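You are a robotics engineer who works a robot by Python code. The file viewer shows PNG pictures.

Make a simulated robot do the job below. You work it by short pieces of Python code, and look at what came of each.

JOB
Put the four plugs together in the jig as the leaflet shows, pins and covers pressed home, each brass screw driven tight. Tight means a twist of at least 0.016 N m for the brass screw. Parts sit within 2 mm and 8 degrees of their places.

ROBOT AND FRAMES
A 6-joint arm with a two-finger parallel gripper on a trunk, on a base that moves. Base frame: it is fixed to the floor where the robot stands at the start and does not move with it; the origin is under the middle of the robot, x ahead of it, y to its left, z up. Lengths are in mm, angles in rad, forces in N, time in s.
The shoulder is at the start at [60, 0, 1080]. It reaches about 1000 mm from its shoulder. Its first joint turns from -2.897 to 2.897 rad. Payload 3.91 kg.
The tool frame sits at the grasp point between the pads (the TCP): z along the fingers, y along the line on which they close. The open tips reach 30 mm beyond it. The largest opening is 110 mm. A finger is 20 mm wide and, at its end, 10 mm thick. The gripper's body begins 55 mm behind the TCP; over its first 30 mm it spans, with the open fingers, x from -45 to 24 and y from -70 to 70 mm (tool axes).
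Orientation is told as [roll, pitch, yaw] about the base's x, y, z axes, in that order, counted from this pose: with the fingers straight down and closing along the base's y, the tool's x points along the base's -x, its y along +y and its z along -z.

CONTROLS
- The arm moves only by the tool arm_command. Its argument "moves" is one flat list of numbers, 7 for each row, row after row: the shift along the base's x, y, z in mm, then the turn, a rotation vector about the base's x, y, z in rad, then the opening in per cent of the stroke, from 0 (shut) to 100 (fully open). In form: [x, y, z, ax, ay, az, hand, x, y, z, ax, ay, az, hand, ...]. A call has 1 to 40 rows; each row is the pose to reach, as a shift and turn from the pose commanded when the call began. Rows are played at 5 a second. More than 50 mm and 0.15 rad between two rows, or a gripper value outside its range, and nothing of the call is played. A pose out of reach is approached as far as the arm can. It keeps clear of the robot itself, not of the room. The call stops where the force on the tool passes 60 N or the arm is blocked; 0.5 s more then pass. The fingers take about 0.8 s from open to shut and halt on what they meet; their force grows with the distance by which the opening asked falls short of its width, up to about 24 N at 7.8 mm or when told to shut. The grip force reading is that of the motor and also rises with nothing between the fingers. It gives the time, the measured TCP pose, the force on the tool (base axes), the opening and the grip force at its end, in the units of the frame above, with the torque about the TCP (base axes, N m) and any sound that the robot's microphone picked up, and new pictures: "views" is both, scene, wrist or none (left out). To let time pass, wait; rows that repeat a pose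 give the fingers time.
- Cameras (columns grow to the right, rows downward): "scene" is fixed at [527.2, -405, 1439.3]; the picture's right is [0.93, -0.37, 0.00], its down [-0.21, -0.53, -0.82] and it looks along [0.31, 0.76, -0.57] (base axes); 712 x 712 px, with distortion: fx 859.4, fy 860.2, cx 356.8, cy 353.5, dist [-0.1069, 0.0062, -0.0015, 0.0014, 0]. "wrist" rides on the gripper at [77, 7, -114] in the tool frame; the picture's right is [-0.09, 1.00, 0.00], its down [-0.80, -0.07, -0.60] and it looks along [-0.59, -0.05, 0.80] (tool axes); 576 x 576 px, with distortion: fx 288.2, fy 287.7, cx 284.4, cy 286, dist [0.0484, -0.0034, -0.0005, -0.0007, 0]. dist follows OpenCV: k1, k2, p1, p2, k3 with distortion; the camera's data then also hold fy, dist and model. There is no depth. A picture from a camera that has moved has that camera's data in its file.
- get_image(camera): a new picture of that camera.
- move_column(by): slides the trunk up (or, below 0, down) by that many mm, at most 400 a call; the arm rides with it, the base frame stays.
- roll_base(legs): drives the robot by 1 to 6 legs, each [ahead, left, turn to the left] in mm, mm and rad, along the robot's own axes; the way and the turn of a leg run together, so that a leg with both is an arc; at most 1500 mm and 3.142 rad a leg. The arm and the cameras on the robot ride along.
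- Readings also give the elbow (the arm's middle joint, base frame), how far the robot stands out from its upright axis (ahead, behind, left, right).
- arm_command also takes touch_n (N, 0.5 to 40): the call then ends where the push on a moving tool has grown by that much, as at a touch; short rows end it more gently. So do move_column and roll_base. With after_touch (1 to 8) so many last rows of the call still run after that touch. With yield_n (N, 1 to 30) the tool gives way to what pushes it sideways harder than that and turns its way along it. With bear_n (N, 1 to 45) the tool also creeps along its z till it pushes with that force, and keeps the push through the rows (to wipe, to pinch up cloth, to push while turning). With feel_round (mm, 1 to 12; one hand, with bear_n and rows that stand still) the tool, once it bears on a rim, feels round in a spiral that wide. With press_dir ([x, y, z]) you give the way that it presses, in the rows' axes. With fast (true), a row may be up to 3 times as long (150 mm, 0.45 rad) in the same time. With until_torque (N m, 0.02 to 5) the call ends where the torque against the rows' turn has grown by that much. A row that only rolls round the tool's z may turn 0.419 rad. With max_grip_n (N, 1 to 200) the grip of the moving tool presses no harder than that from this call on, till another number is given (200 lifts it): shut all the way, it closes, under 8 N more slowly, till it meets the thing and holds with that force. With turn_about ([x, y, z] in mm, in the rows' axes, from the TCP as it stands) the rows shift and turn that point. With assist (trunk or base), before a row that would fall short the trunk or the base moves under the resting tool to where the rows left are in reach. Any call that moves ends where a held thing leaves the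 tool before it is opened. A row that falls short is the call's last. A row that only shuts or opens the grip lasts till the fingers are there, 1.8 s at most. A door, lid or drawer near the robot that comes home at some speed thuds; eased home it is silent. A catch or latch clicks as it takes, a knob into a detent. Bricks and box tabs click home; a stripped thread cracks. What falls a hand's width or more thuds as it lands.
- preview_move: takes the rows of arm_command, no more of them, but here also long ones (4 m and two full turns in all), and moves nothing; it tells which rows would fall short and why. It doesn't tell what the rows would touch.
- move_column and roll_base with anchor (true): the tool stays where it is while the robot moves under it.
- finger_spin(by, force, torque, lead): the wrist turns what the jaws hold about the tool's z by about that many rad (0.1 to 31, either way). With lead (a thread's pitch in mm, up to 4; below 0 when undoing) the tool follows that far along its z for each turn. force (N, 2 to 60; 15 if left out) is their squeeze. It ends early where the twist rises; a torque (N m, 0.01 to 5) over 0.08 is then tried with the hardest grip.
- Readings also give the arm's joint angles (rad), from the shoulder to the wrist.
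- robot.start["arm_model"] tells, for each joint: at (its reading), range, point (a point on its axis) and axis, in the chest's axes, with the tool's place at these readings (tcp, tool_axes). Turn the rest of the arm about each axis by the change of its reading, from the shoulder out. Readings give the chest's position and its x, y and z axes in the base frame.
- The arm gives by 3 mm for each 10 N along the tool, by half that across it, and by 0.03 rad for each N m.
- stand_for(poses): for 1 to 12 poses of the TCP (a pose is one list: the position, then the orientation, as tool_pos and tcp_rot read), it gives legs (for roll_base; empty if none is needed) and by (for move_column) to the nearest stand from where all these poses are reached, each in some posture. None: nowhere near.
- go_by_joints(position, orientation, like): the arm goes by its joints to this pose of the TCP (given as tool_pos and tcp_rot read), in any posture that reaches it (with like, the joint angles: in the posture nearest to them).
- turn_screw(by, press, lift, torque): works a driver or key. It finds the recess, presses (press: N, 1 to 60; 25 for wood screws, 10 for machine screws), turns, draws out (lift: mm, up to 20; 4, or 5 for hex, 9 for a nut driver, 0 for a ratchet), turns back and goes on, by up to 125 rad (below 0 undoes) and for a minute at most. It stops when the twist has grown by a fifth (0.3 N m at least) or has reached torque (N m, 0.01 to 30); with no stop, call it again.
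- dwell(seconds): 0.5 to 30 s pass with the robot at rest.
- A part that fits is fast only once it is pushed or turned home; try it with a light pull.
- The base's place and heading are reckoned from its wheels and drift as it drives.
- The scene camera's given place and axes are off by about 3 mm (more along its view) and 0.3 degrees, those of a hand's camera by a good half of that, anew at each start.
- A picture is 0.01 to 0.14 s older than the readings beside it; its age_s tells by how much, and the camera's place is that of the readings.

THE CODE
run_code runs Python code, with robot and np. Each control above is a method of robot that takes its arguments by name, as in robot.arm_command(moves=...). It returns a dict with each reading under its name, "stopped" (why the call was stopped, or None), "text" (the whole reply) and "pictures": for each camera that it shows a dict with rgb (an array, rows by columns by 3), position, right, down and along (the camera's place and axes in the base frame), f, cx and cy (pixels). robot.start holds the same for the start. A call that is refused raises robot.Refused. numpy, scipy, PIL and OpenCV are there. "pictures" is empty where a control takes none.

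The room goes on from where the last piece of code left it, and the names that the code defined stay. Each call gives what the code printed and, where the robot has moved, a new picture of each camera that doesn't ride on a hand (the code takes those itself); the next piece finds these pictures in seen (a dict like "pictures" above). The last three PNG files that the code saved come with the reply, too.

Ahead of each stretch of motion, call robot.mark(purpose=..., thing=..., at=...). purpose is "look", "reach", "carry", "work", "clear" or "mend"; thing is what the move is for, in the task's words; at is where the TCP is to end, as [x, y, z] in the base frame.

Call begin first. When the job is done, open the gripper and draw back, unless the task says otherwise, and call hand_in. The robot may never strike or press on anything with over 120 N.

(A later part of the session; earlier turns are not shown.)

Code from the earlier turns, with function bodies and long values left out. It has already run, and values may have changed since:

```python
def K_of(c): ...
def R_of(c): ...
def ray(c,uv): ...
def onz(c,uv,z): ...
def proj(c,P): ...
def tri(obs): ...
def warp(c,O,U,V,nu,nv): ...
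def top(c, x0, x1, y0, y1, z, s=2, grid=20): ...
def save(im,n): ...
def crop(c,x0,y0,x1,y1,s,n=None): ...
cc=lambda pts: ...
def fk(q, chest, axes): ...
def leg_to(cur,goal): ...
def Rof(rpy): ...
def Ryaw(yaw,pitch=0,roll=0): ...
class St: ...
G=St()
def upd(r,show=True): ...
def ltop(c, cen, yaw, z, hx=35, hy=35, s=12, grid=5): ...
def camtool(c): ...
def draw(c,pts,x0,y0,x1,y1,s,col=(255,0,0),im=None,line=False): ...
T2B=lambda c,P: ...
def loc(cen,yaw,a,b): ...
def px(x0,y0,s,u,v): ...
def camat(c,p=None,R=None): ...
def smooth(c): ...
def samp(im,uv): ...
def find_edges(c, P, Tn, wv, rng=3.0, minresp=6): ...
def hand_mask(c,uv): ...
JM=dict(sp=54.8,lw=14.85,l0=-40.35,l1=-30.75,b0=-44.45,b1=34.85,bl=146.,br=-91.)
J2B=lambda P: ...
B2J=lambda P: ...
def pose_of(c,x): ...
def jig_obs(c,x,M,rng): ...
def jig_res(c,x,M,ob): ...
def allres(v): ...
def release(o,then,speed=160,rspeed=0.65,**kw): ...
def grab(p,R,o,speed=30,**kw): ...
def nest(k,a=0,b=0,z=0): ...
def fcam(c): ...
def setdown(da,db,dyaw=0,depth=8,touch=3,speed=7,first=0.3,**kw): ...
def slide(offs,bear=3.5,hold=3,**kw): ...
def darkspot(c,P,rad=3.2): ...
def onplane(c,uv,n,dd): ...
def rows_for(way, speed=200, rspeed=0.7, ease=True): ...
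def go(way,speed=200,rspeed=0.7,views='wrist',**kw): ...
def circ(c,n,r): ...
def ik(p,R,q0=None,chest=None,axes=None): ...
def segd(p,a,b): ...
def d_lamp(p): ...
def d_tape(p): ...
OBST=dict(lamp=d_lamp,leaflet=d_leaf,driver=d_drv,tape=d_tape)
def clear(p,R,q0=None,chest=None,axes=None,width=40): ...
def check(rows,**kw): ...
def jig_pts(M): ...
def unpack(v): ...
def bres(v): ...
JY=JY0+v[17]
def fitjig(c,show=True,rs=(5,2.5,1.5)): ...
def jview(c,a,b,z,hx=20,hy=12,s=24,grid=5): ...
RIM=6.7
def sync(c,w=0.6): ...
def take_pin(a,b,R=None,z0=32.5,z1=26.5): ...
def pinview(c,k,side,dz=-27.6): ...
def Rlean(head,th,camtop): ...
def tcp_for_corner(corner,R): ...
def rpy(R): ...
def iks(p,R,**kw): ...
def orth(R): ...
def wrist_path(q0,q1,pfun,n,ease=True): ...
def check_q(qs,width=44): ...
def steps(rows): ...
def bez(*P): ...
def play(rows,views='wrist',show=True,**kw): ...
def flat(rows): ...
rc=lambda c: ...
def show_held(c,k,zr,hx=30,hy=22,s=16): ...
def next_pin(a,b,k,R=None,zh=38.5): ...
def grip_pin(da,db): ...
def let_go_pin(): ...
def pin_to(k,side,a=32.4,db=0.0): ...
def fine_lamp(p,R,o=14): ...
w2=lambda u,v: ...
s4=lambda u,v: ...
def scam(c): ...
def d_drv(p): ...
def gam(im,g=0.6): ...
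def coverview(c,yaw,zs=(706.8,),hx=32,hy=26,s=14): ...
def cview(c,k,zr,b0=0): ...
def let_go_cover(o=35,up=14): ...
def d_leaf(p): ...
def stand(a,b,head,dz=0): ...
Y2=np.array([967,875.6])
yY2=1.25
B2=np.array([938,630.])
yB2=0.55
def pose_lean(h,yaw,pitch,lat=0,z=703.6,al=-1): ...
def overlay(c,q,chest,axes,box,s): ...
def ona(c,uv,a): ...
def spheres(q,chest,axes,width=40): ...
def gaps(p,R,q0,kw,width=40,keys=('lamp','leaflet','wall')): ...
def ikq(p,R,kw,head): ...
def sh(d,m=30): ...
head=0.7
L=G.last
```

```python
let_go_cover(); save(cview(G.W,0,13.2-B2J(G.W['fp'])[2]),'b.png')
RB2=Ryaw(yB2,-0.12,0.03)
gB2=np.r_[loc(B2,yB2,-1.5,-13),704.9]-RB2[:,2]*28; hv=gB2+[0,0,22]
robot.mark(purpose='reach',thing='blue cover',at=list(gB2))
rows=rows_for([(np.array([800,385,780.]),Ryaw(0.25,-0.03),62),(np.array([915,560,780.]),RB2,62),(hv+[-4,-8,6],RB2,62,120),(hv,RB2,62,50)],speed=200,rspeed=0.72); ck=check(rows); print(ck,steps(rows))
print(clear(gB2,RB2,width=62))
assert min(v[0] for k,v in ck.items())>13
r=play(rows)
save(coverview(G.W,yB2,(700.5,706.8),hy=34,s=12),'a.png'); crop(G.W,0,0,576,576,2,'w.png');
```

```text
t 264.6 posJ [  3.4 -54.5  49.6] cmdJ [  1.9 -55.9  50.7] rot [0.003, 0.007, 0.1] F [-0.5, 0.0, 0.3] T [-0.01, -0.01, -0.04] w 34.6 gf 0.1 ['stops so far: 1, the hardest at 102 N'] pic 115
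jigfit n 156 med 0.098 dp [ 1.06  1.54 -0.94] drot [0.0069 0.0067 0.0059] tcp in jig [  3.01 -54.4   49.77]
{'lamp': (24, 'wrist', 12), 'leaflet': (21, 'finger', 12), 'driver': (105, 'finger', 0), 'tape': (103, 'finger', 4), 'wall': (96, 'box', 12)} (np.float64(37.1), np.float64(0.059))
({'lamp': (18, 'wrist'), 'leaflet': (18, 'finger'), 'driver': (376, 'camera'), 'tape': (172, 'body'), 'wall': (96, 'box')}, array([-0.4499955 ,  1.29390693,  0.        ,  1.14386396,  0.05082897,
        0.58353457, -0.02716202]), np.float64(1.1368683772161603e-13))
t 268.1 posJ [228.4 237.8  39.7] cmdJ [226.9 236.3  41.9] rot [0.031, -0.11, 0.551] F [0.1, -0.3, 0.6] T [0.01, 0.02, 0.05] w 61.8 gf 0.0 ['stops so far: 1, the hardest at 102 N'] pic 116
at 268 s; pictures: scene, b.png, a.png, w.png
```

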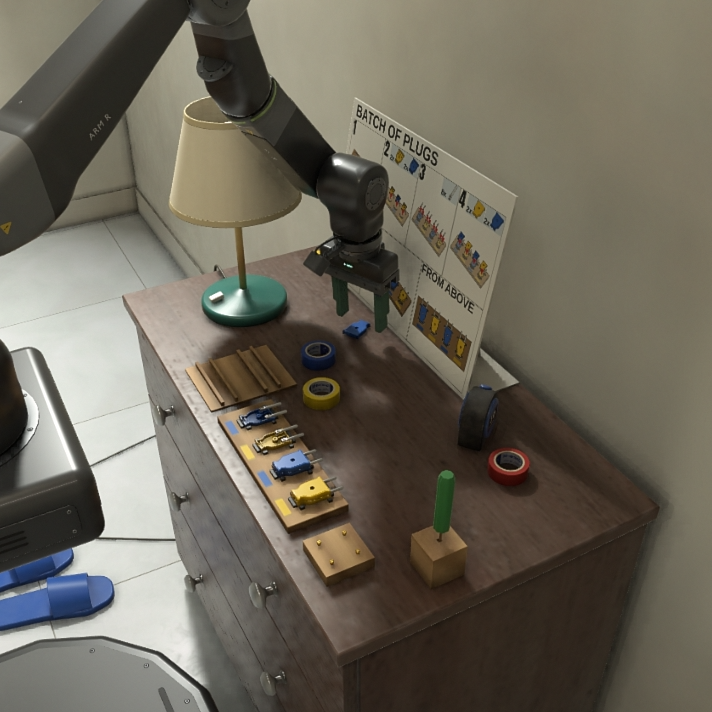

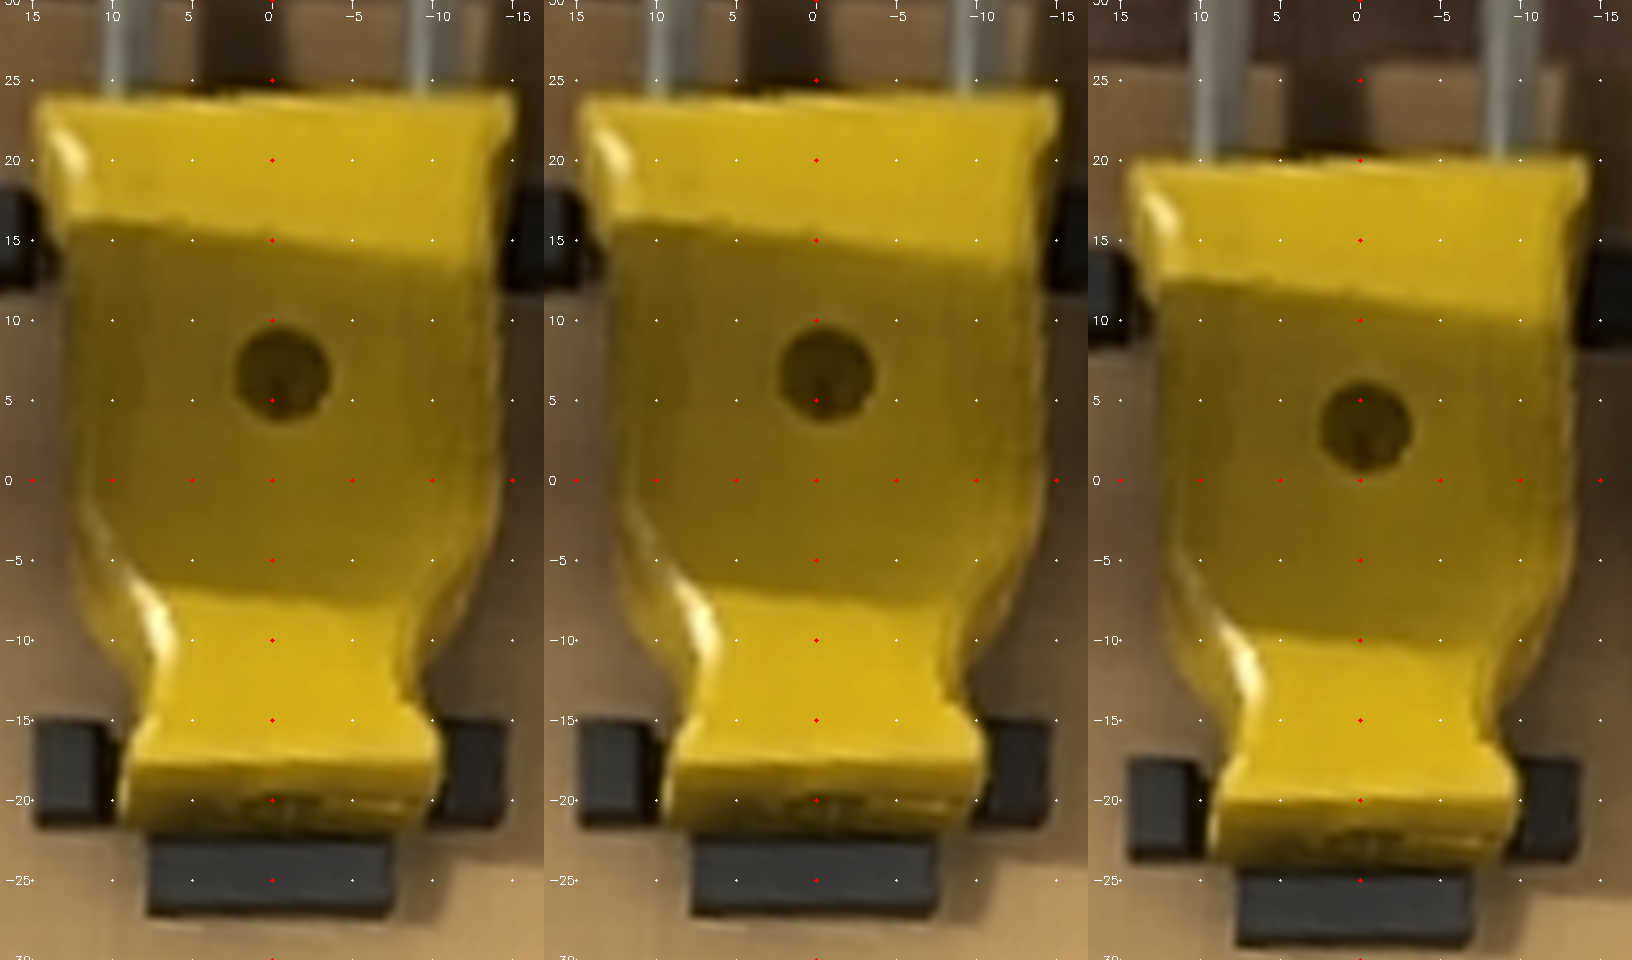

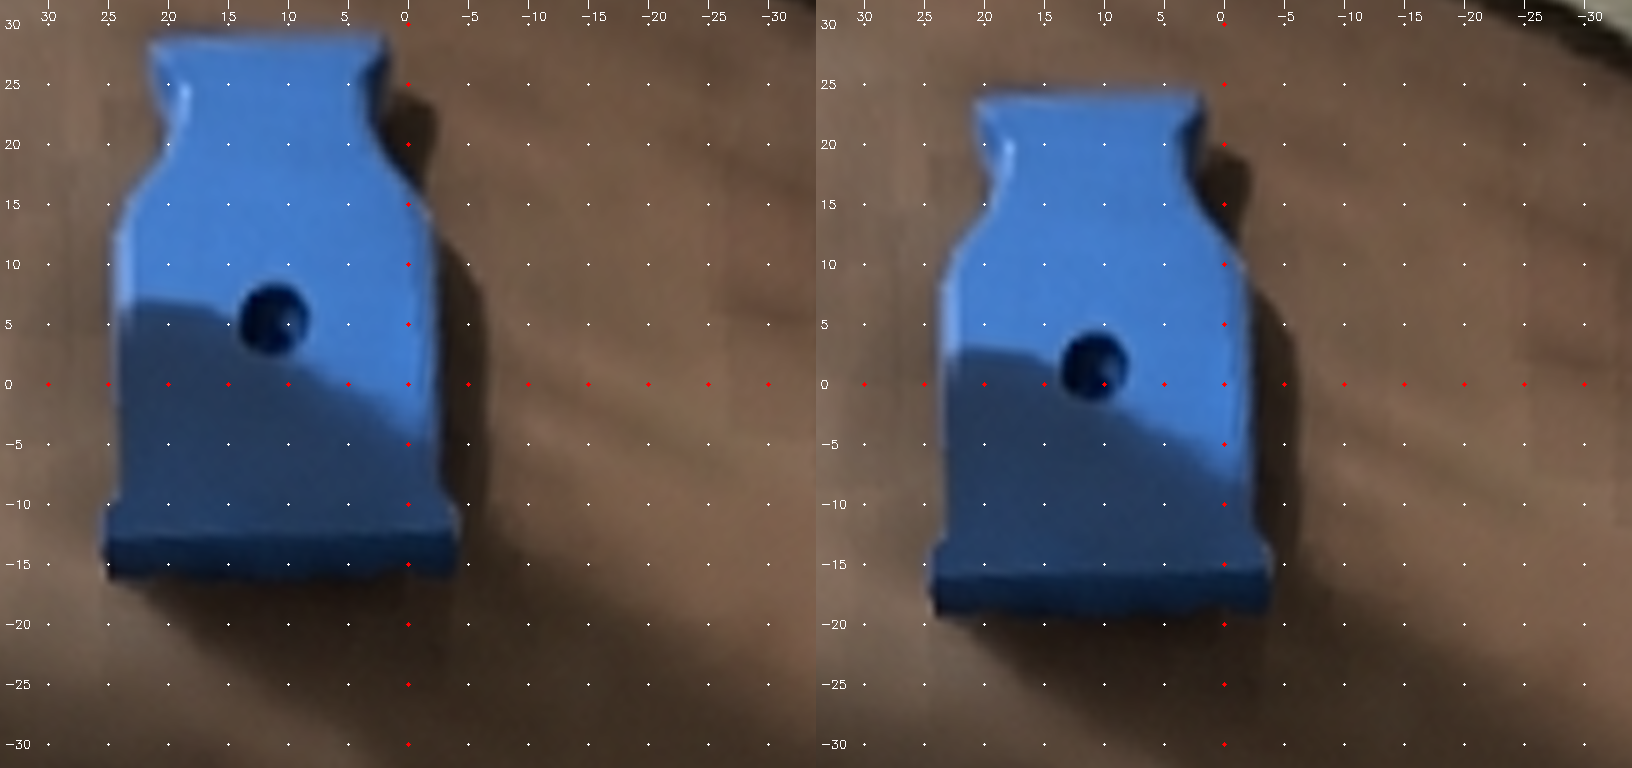

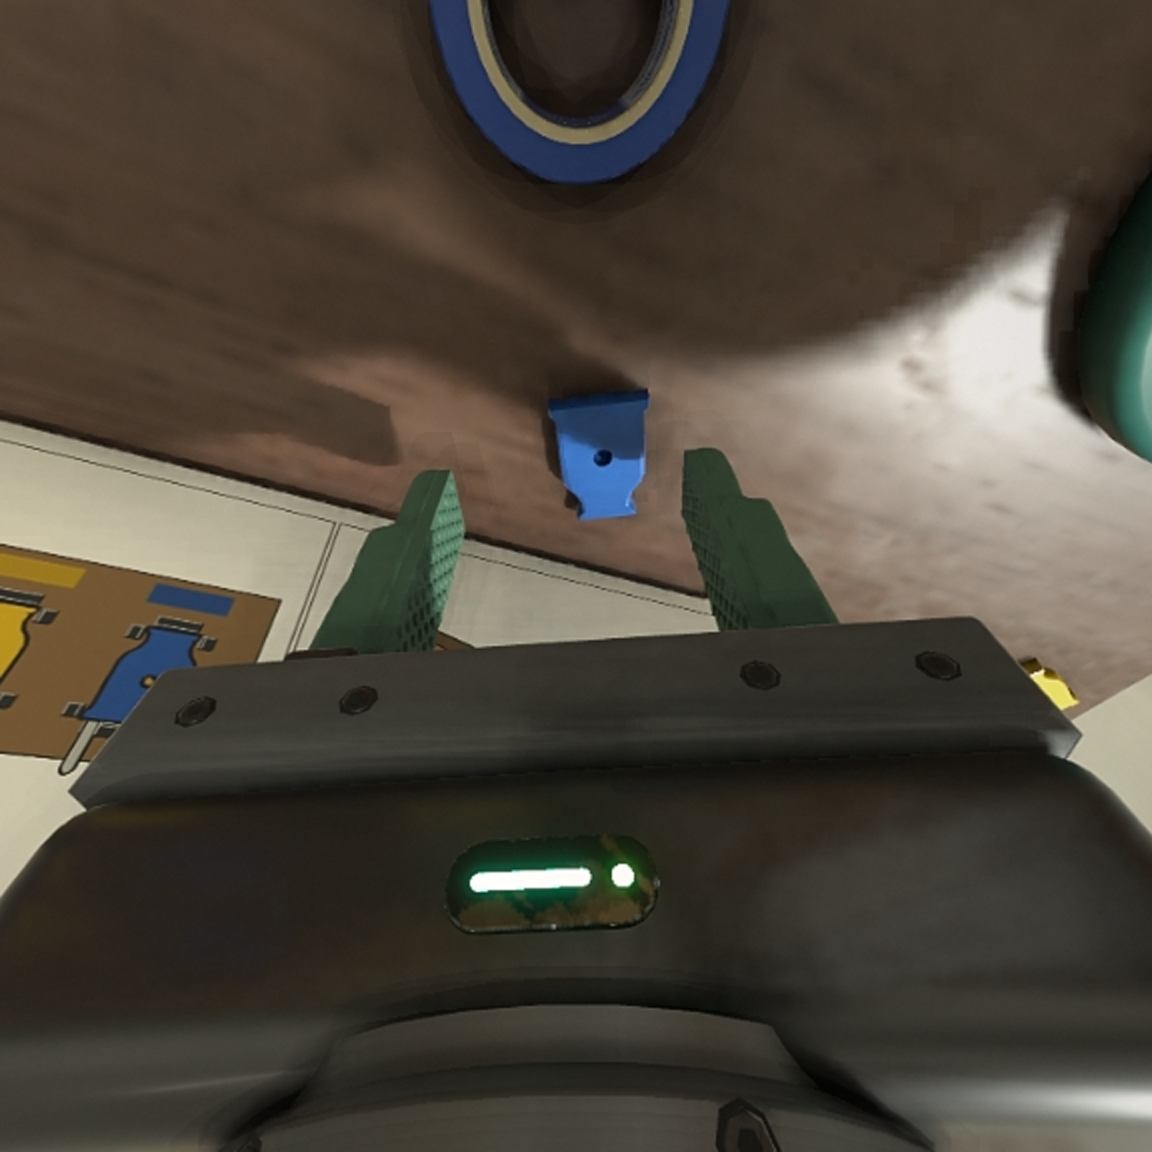

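```python
Rg=Ryaw(yB2+.01,-0.12,0.02)
g=G.p+np.r_[loc([0,0],yB2,0,-3.0),0]; g[2]=gB2[2]; print(clear(g,Rg,width=62)[0])
robot.mark(purpose='reach',thing='blue cover',at=list(g))
rows=rows_for([(g+[0,0,5],Rg,62)],speed=25,ease=False)
for dz in np.arange(3.5,-3.1,-1.5): rows.append((g+[0,0,dz],Rg,62))
p=rows[-1][0]+[0,0,.8]; rows+=[(p,Rg,62),(p,Rg,48),(p,Rg,36),(p,Rg,0)]
r=play(rows,touch_n=2,after_touch=4); assert 23<r['width']<29
save(coverview(G.W,yB2,(700.5,707.)),'b.png'); PG=G.W
print(G.p,r['tool_pos'])
```

```text
{'lamp': (19, 'wrist'), 'leaflet': (16, 'finger'), 'driver': (374, 'camera'), 'tape': (170, 'body'), 'wall': (95, 'box')}
t 272.0 posJ [228.  232.4  18.3] cmdJ [228.1 233.6  18.4] rot [0.023, -0.108, 0.559] F [0.3, 0.1, -0.7] T [0.01, -0.02, 0.03] w 26.7 gf 23.9 ['a touch in row 10; it went on from row 11', 'stops so far: 1, the hardest at 102 N'] pic 117
[942.64805287 613.09164173 731.19191516] [942.7, 611.9, 731.1]
at 272 s; pictures: scene, b.png
```

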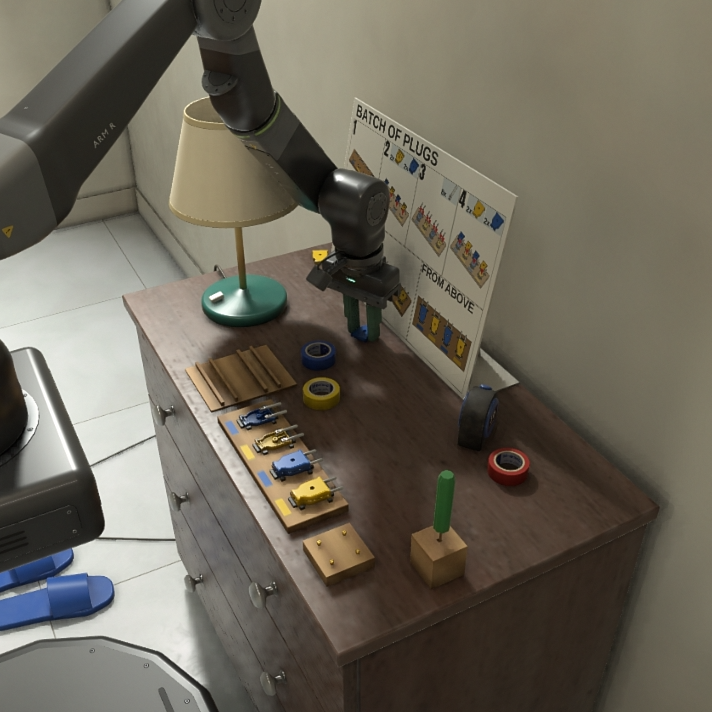

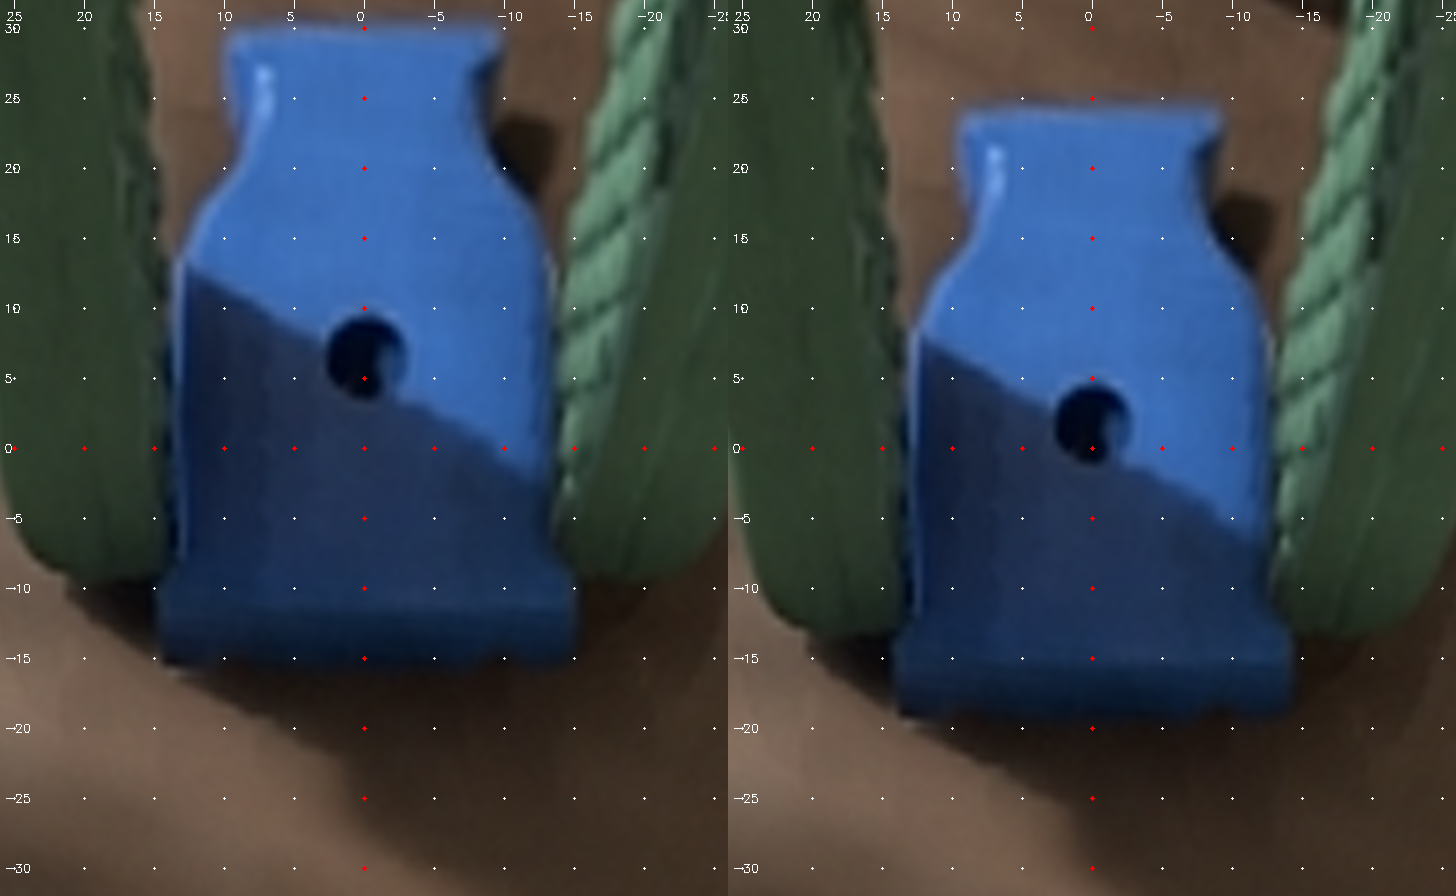

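```python
Rp=Ryaw(JY+np.pi,-0.104,0)
t=nest(3,8.0,-0.6,44.5)
robot.mark(purpose='carry',thing='blue cover',at=list(t-[0,0,7]))
rows=rows_for([(G.p+[-3,-5,20],G.R,0,90),(np.array([905,555,772.]),Ryaw(0.85,-0.11),0),(np.array([835,500,778.]),Ryaw(1.9,-0.11),0),(t+[12,3,13],Ryaw(JY+np.pi-.08,-0.104),0),(t+[1,0,6],Rp,0,90),(t,Rp,0,45)],speed=200,rspeed=0.72); ck=check(rows); print(ck,steps(rows))
assert min(v[0] for k,v in ck.items())>13
pv=robot.preview_move(moves=flat(rows)); print(pv['text'])
assert 'short' not in pv['text'] or 'no row' in pv['text'].lower()
r=play(rows); fitjig(G.W); print(r['joint angles'])
save(cview(G.W,3,-24.3),'a.png')
```

```text
{'lamp': (22, 'wrist', 0), 'leaflet': (21, 'box', 0), 'driver': (225, 'camera', 10), 'tape': (143, 'body', 4), 'wall': (96, 'box', 0)} (np.float64(32.8), np.float64(0.142))
every row is in reach
t 276.8 posJ [  9.2 108.6  45.4] cmdJ [  8.  109.2  44.5] rot [0.002, -0.102, -3.035] F [-0.2, -0.2, 0.1] T [-0.01, 0.02, 0.0] w 26.7 gf 24.3 ['stops so far: 1, the hardest at 102 N'] pic 118
jigfit n 154 med 0.388 dp [0.49 0.57 0.65] drot [-0.0034 -0.0019 -0.0012] tcp in jig [  8.49 109.75  45.15]
[-0.398, 1.084, 0.0, 1.815, 0.113, 0.34, -2.843]
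at 277 s; pictures: scene, a.png
```

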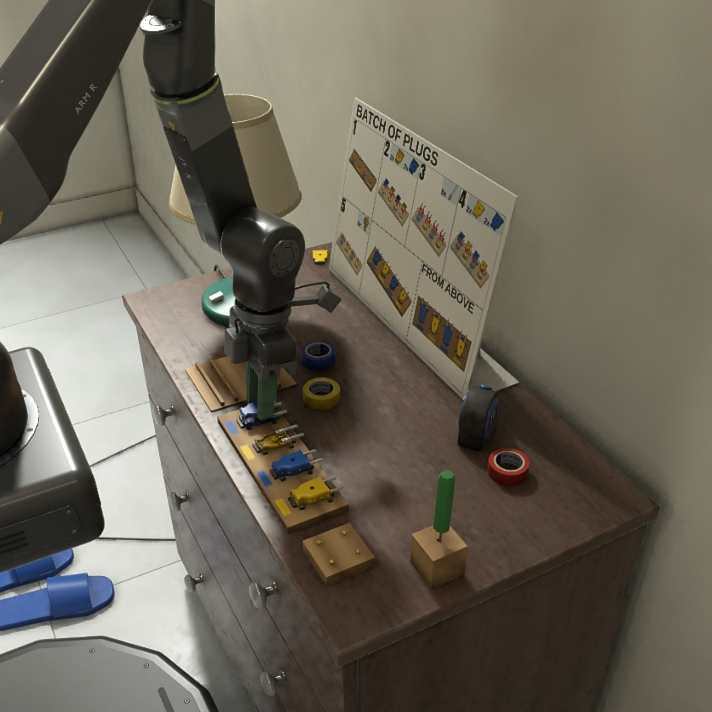

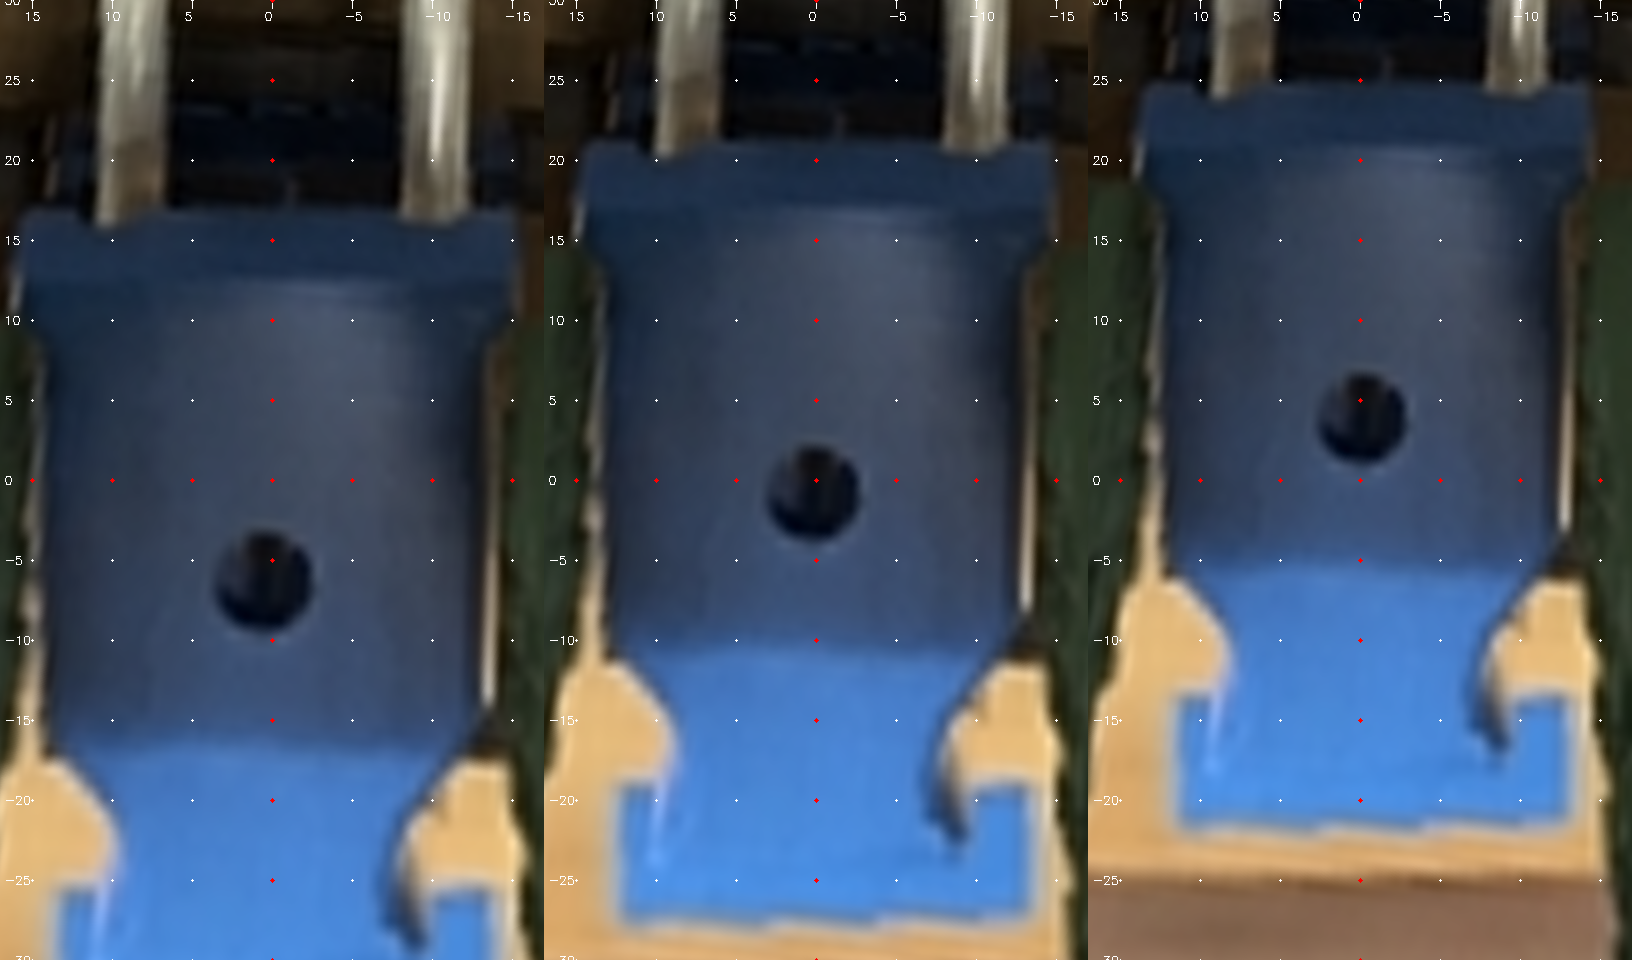

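```python
c=G.W; y=2*JM['sp']; z=B2J(c['fp'])[2]-24.3
old=[p for p in G.pics[60:99] if 'fp' in p and abs(B2J(p['fp'])[1]-100)<2][-1]
A=gam(jview(c,25,y,RIM,hx=22,hy=18,s=16),.6); Bv=gam(jview(c,25,y,z-6.5,hx=22,hy=18,s=16),.6); Cv=jview(old,25,y,RIM,hx=22,hy=18,s=16)
save(np.hstack([A,Bv,Cv]),'a.png'); save(jview(old,3,y,RIM,hx=26,hy=18,s=16),'b.png')
```

```text
at 277 s; pictures: a.png, b.png
```

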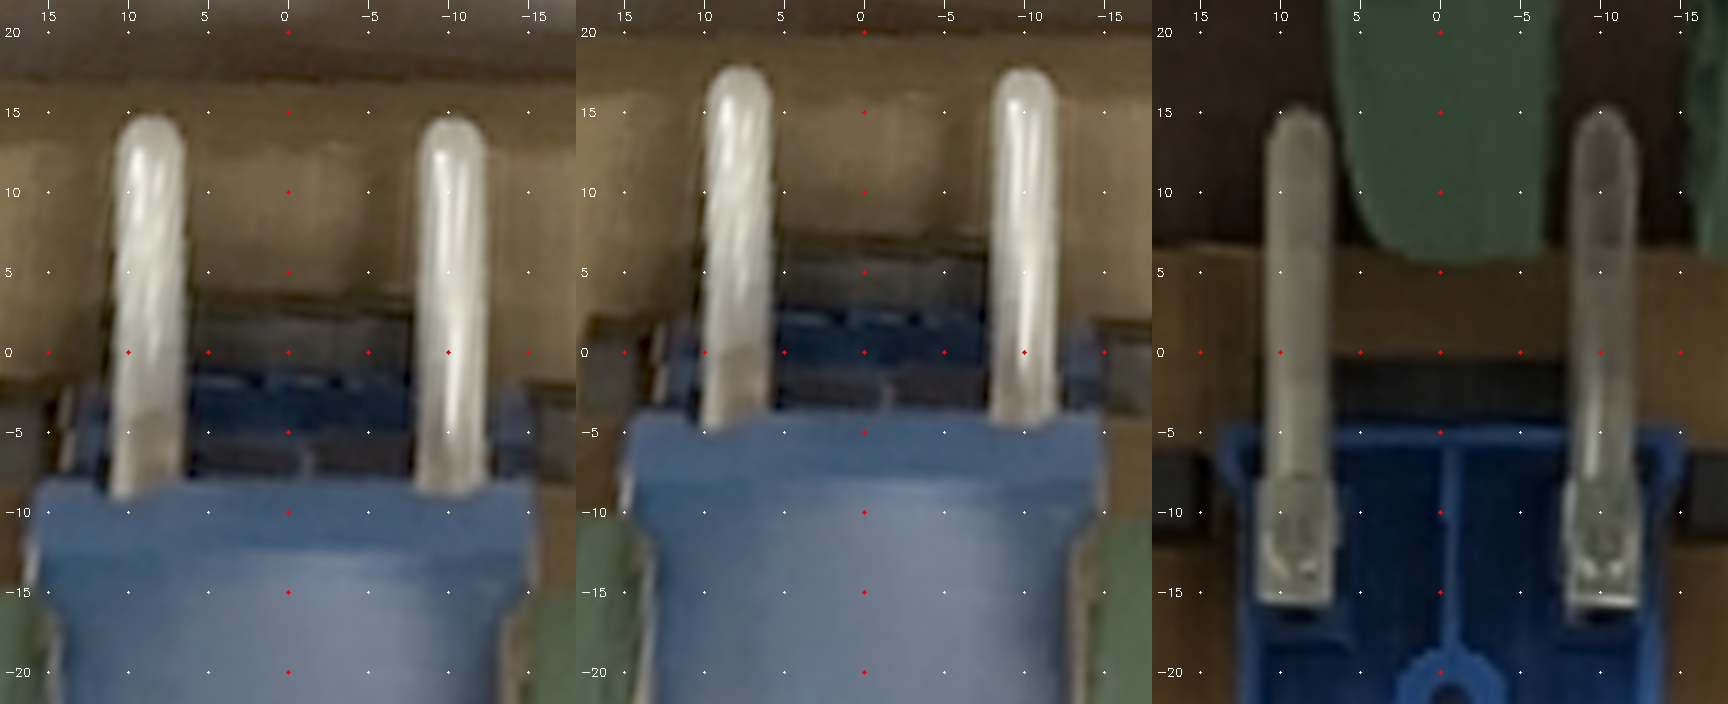

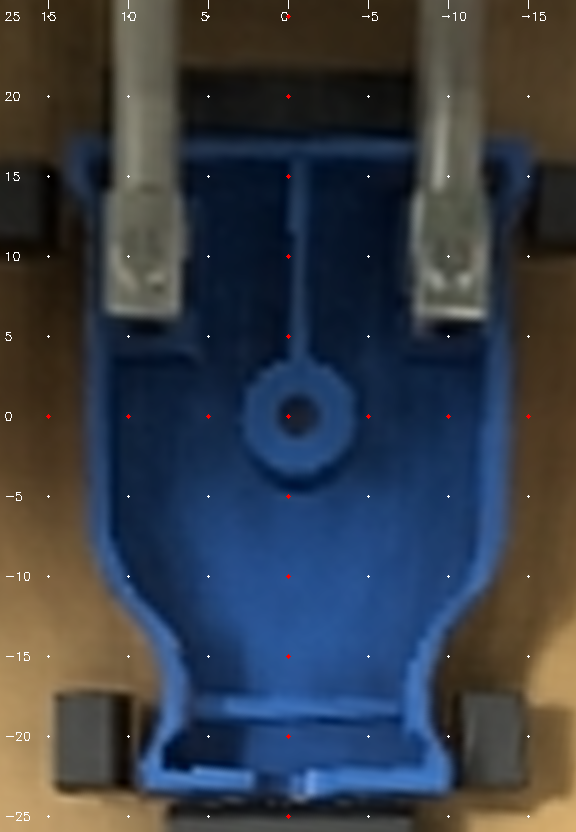

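```python
robot.mark(purpose='work',thing='blue cover',at=list(nest(3,7,-1.2,37.6)))
r=setdown(-1.05,-0.65,depth=11,touch=7,speed=8)
print(r.get('heard'))
save(cview(G.W,3,-24.3),'a.png')
```

```text
t 279.2 posJ [  8.  109.2  39.4] cmdJ [  6.9 108.5  39.4] rot [0.002, -0.102, -3.037] F [0.8, 0.1, 1.7] T [0.02, -0.08, 0.0] w 26.7 gf 23.8 ['heard: snap', 'stops so far: 1, the hardest at 102 N', 'stopped in row 9: the force on the tool changed by as much as was aske'] pic 119
jigfit n 147 med 0.407 dp [ 0.78 -0.13 -0.9 ] drot [ 0.0014 -0.0017 -0.0048] tcp in jig [  7.73 108.39  38.51]
snap
at 279 s; pictures: scene, a.png
```

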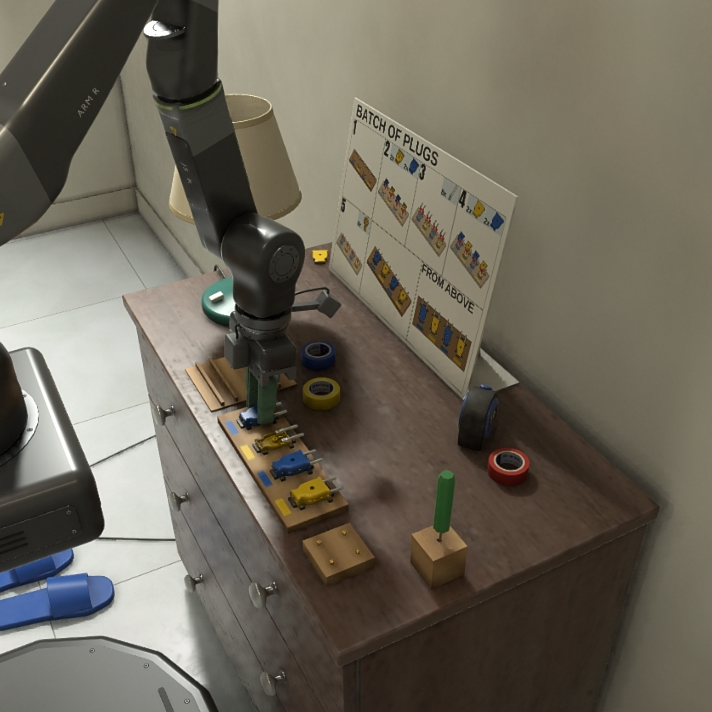

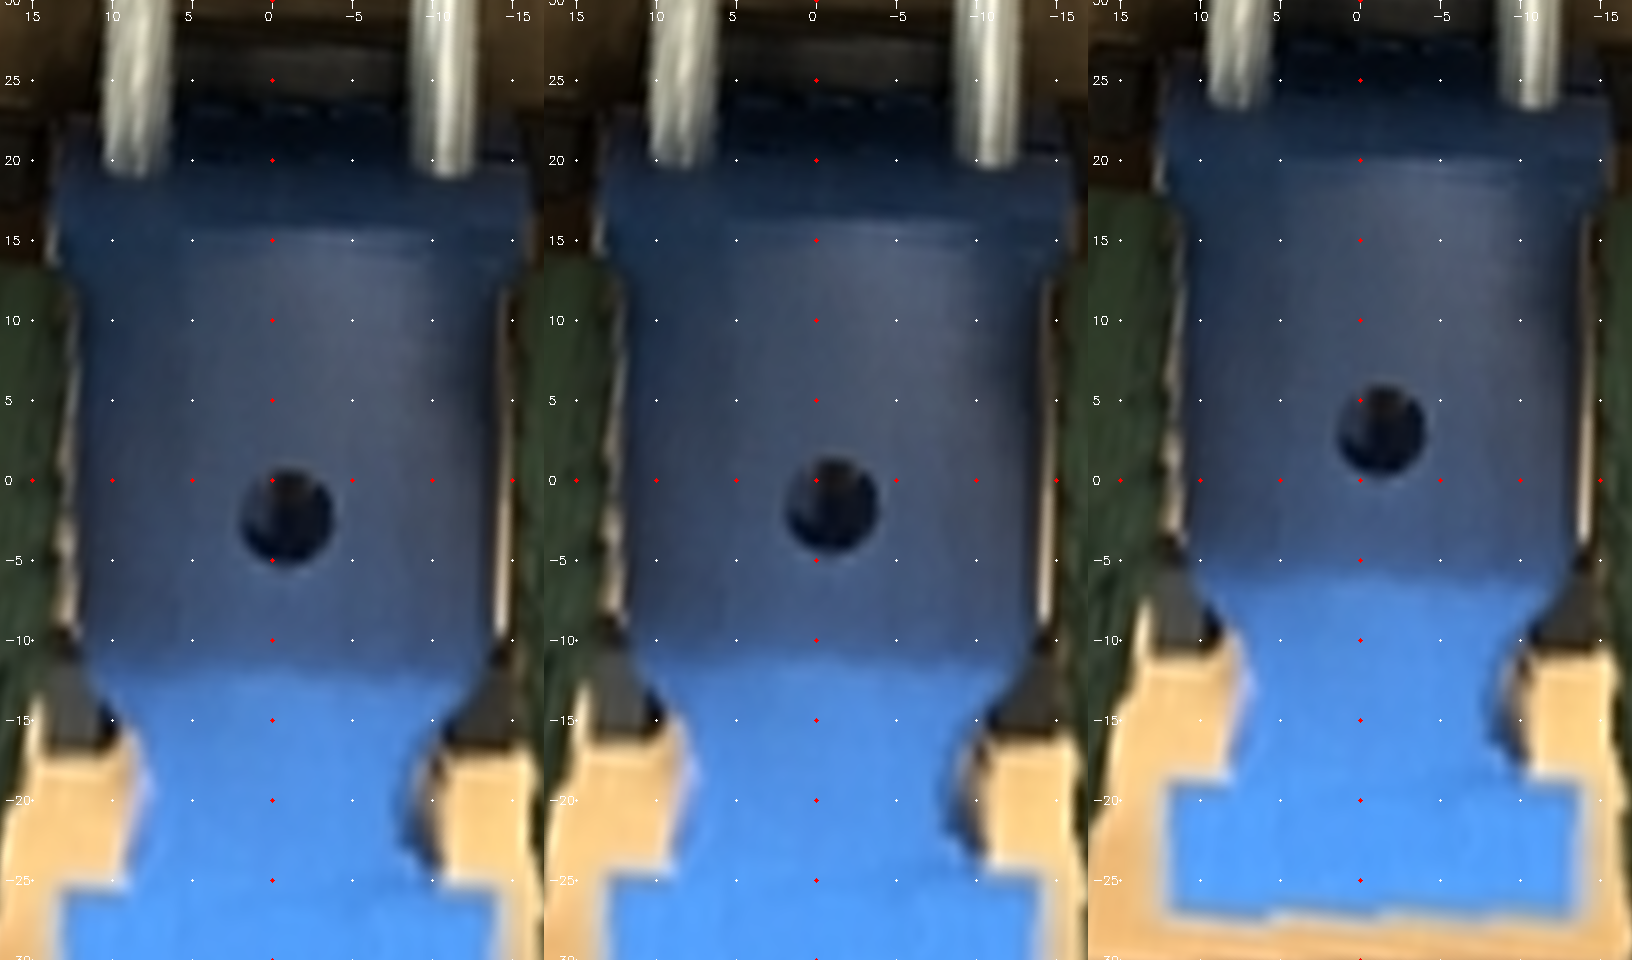

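```python
r=slide([(0,0.3)],bear=9,hold=3)
print(r.get('heard'))
save(gam(cview(G.W,3,-24.3),.7),'a.png')
```

```text
t 280.2 posJ [  7.6 108.7  38.2] cmdJ [  6.8 108.8  38.3] rot [0.004, -0.102, -3.037] F [2.2, -0.3, 11.4] T [-0.07, 0.02, 0.04] w 26.7 gf 24.3 ['mean force: [1.52, 0.49, 7.74]', 'stops so far: 1, the hardest at 102 N'] pic 120
jigfit n 147 med 0.409 dp [ 0.66 -0.26 -0.26] drot [-0.0008 -0.0014 -0.004 ] tcp in jig [  7.49 108.57  38.03]
None
at 280 s; pictures: scene, a.png
```

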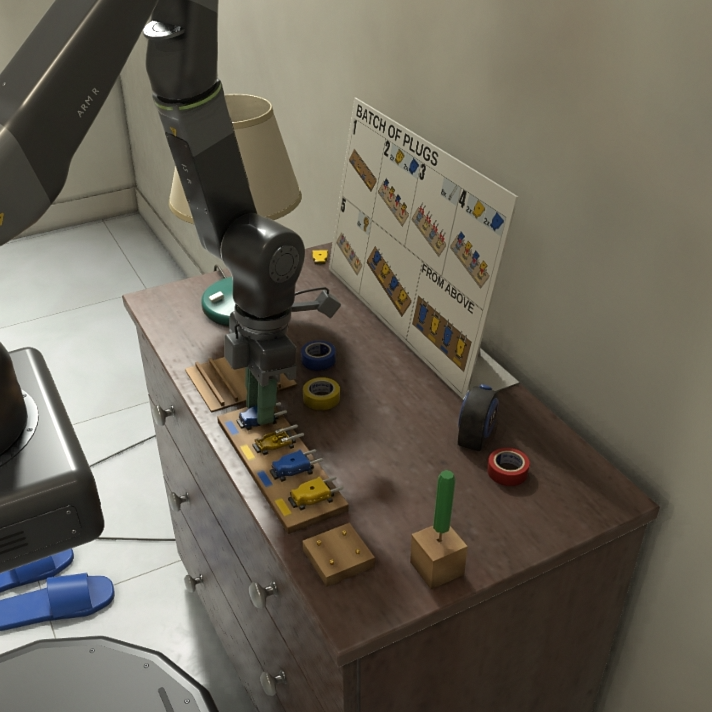

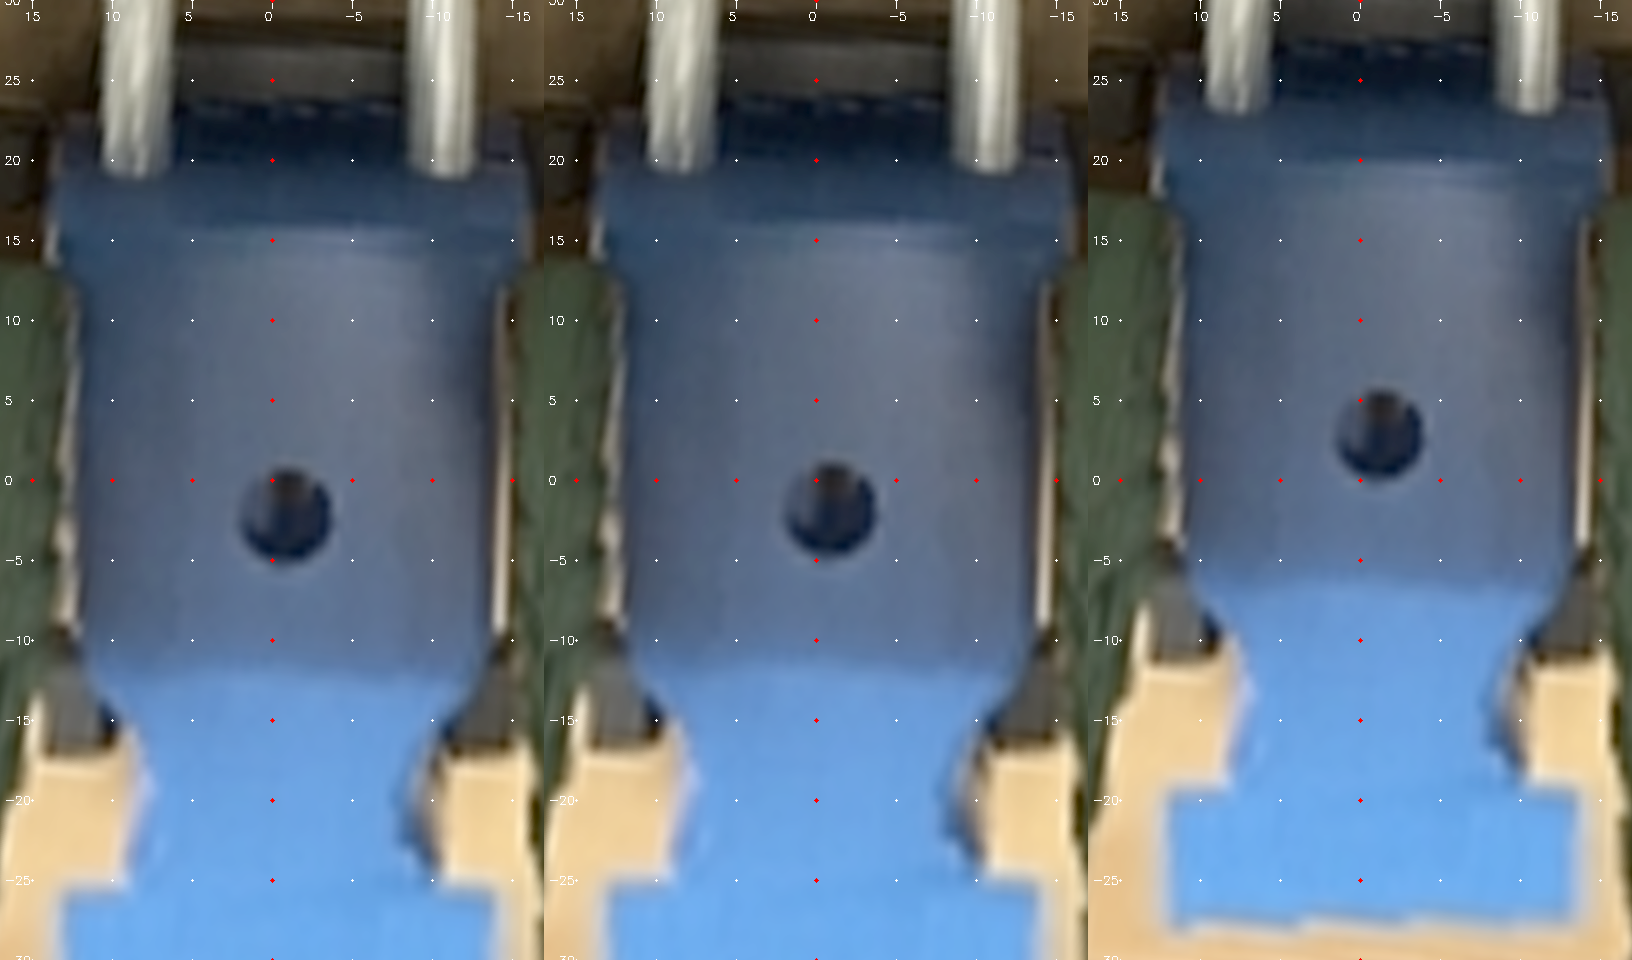

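```python
robot.mark(purpose='clear',thing='blue cover',at=list(G.p+[0,0,14]))
F=G.last['ft_force'][2]; sink=0.3*(F-0.5); p0=G.p.copy(); G.p=G.p+G.R[:,2]*sink
stage=J2B([62,112,66])
rows=[(p0,G.R,0),(p0,G.R,35),(p0+[0,0,1],G.R,35),(p0+[0,0,6],G.R,35),(p0+[0,0,14],G.R,35)]
r=play(rows)
robot.mark(purpose='reach',thing='yellow cover',at=[960,885,732])
rows=rows_for([(G.p+[12,2,12],Ryaw(JY+np.pi-.35,-.08),58),(stage,Ryaw(yY2),58)],speed=200,rspeed=0.72); ck=check(rows); print(ck,steps(rows))
assert min(v[0] for k,v in ck.items())>25
r=play(rows); PA=G.W; fitjig(PA)
r=robot.move_column(by=45); upd(r,True); G.p=G.p+[0,0,np.array(r['chest position'])[2]-1080.4]; print(r['text'])
save(jview(PA,5,70,13.2,hx=55,hy=75,s=8),'a.png')
```

```text
t 282.2 posJ [  6.1 109.2  52.8] cmdJ [  6.8 108.8  52.3] rot [0.004, -0.102, -3.037] F [0.1, 0.4, -0.1] T [-0.01, -0.02, 0.01] w 34.8 gf 0.1 ['stops so far: 1, the hardest at 102 N'] pic 121
{'lamp': (119, 'wrist', 14), 'leaflet': (170, 'body', 14), 'driver': (212, 'camera', 9), 'tape': (156, 'finger', 14), 'wall': (243, 'camera', 1)} (np.float64(7.0), np.float64(0.143))
t 285.7 posJ [ 62.  111.8  64.1] cmdJ [ 62. 112.  66.] rot [0.001, 0.0, 1.249] F [-0.3, -0.8, -0.1] T [-0.03, -0.04, -0.02] w 57.7 gf 0.1 ['stops so far: 1, the hardest at 102 N'] pic 122
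jigfit n 93 med 0.209 dp [-0.03 -0.07 -0.89] drot [ 0.0042  0.0095 -0.0002] tcp in jig [ 61.97 111.93  65.11]
t 286.8 pos [790.3, 474.9, 822.1] rot [0.001, 0.0, 1.251] F [-0.8, -0.7, -0.9] T [0.02, 0.01, 0.02] w 57.7 gf 0.1 | cmd [790.6 474.4 778.8] stop: None ['stops so far: 1, the hardest at 102 N'] pic 122
time: 286.8
tool_pos: [790.3, 474.9, 822.1]
tcp_rot: [0.001, 0.0, 1.251]
ft_force: [-0.8, -0.7, -0.9]
torque: [0.02, 0.01, 0.02]
width: 57.7
grip_force: 0.1
joint angles: [-0.372, 1.044, 0.0, 1.758, 0.002, 0.342, -0.763]
elbow: [694.1, 496.7, 1381.4]
trunk travel left (down, up): [-540.0, 0.0]
robot x, y, heading: [328.8, 328.4, 0.116]
stands out: [537.0, 280.0, 280.0, 280.0]
chest position: [331.4, 329.7, 1123.5]
chest axes: [[0.9933, 0.1152, -0.0014], [-0.1152, 0.9933, -0.0006], [0.0013, 0.0008, 1.0]]
stops so far: 1, the hardest at 102 N
at 287 s; pictures: scene, a.png
```

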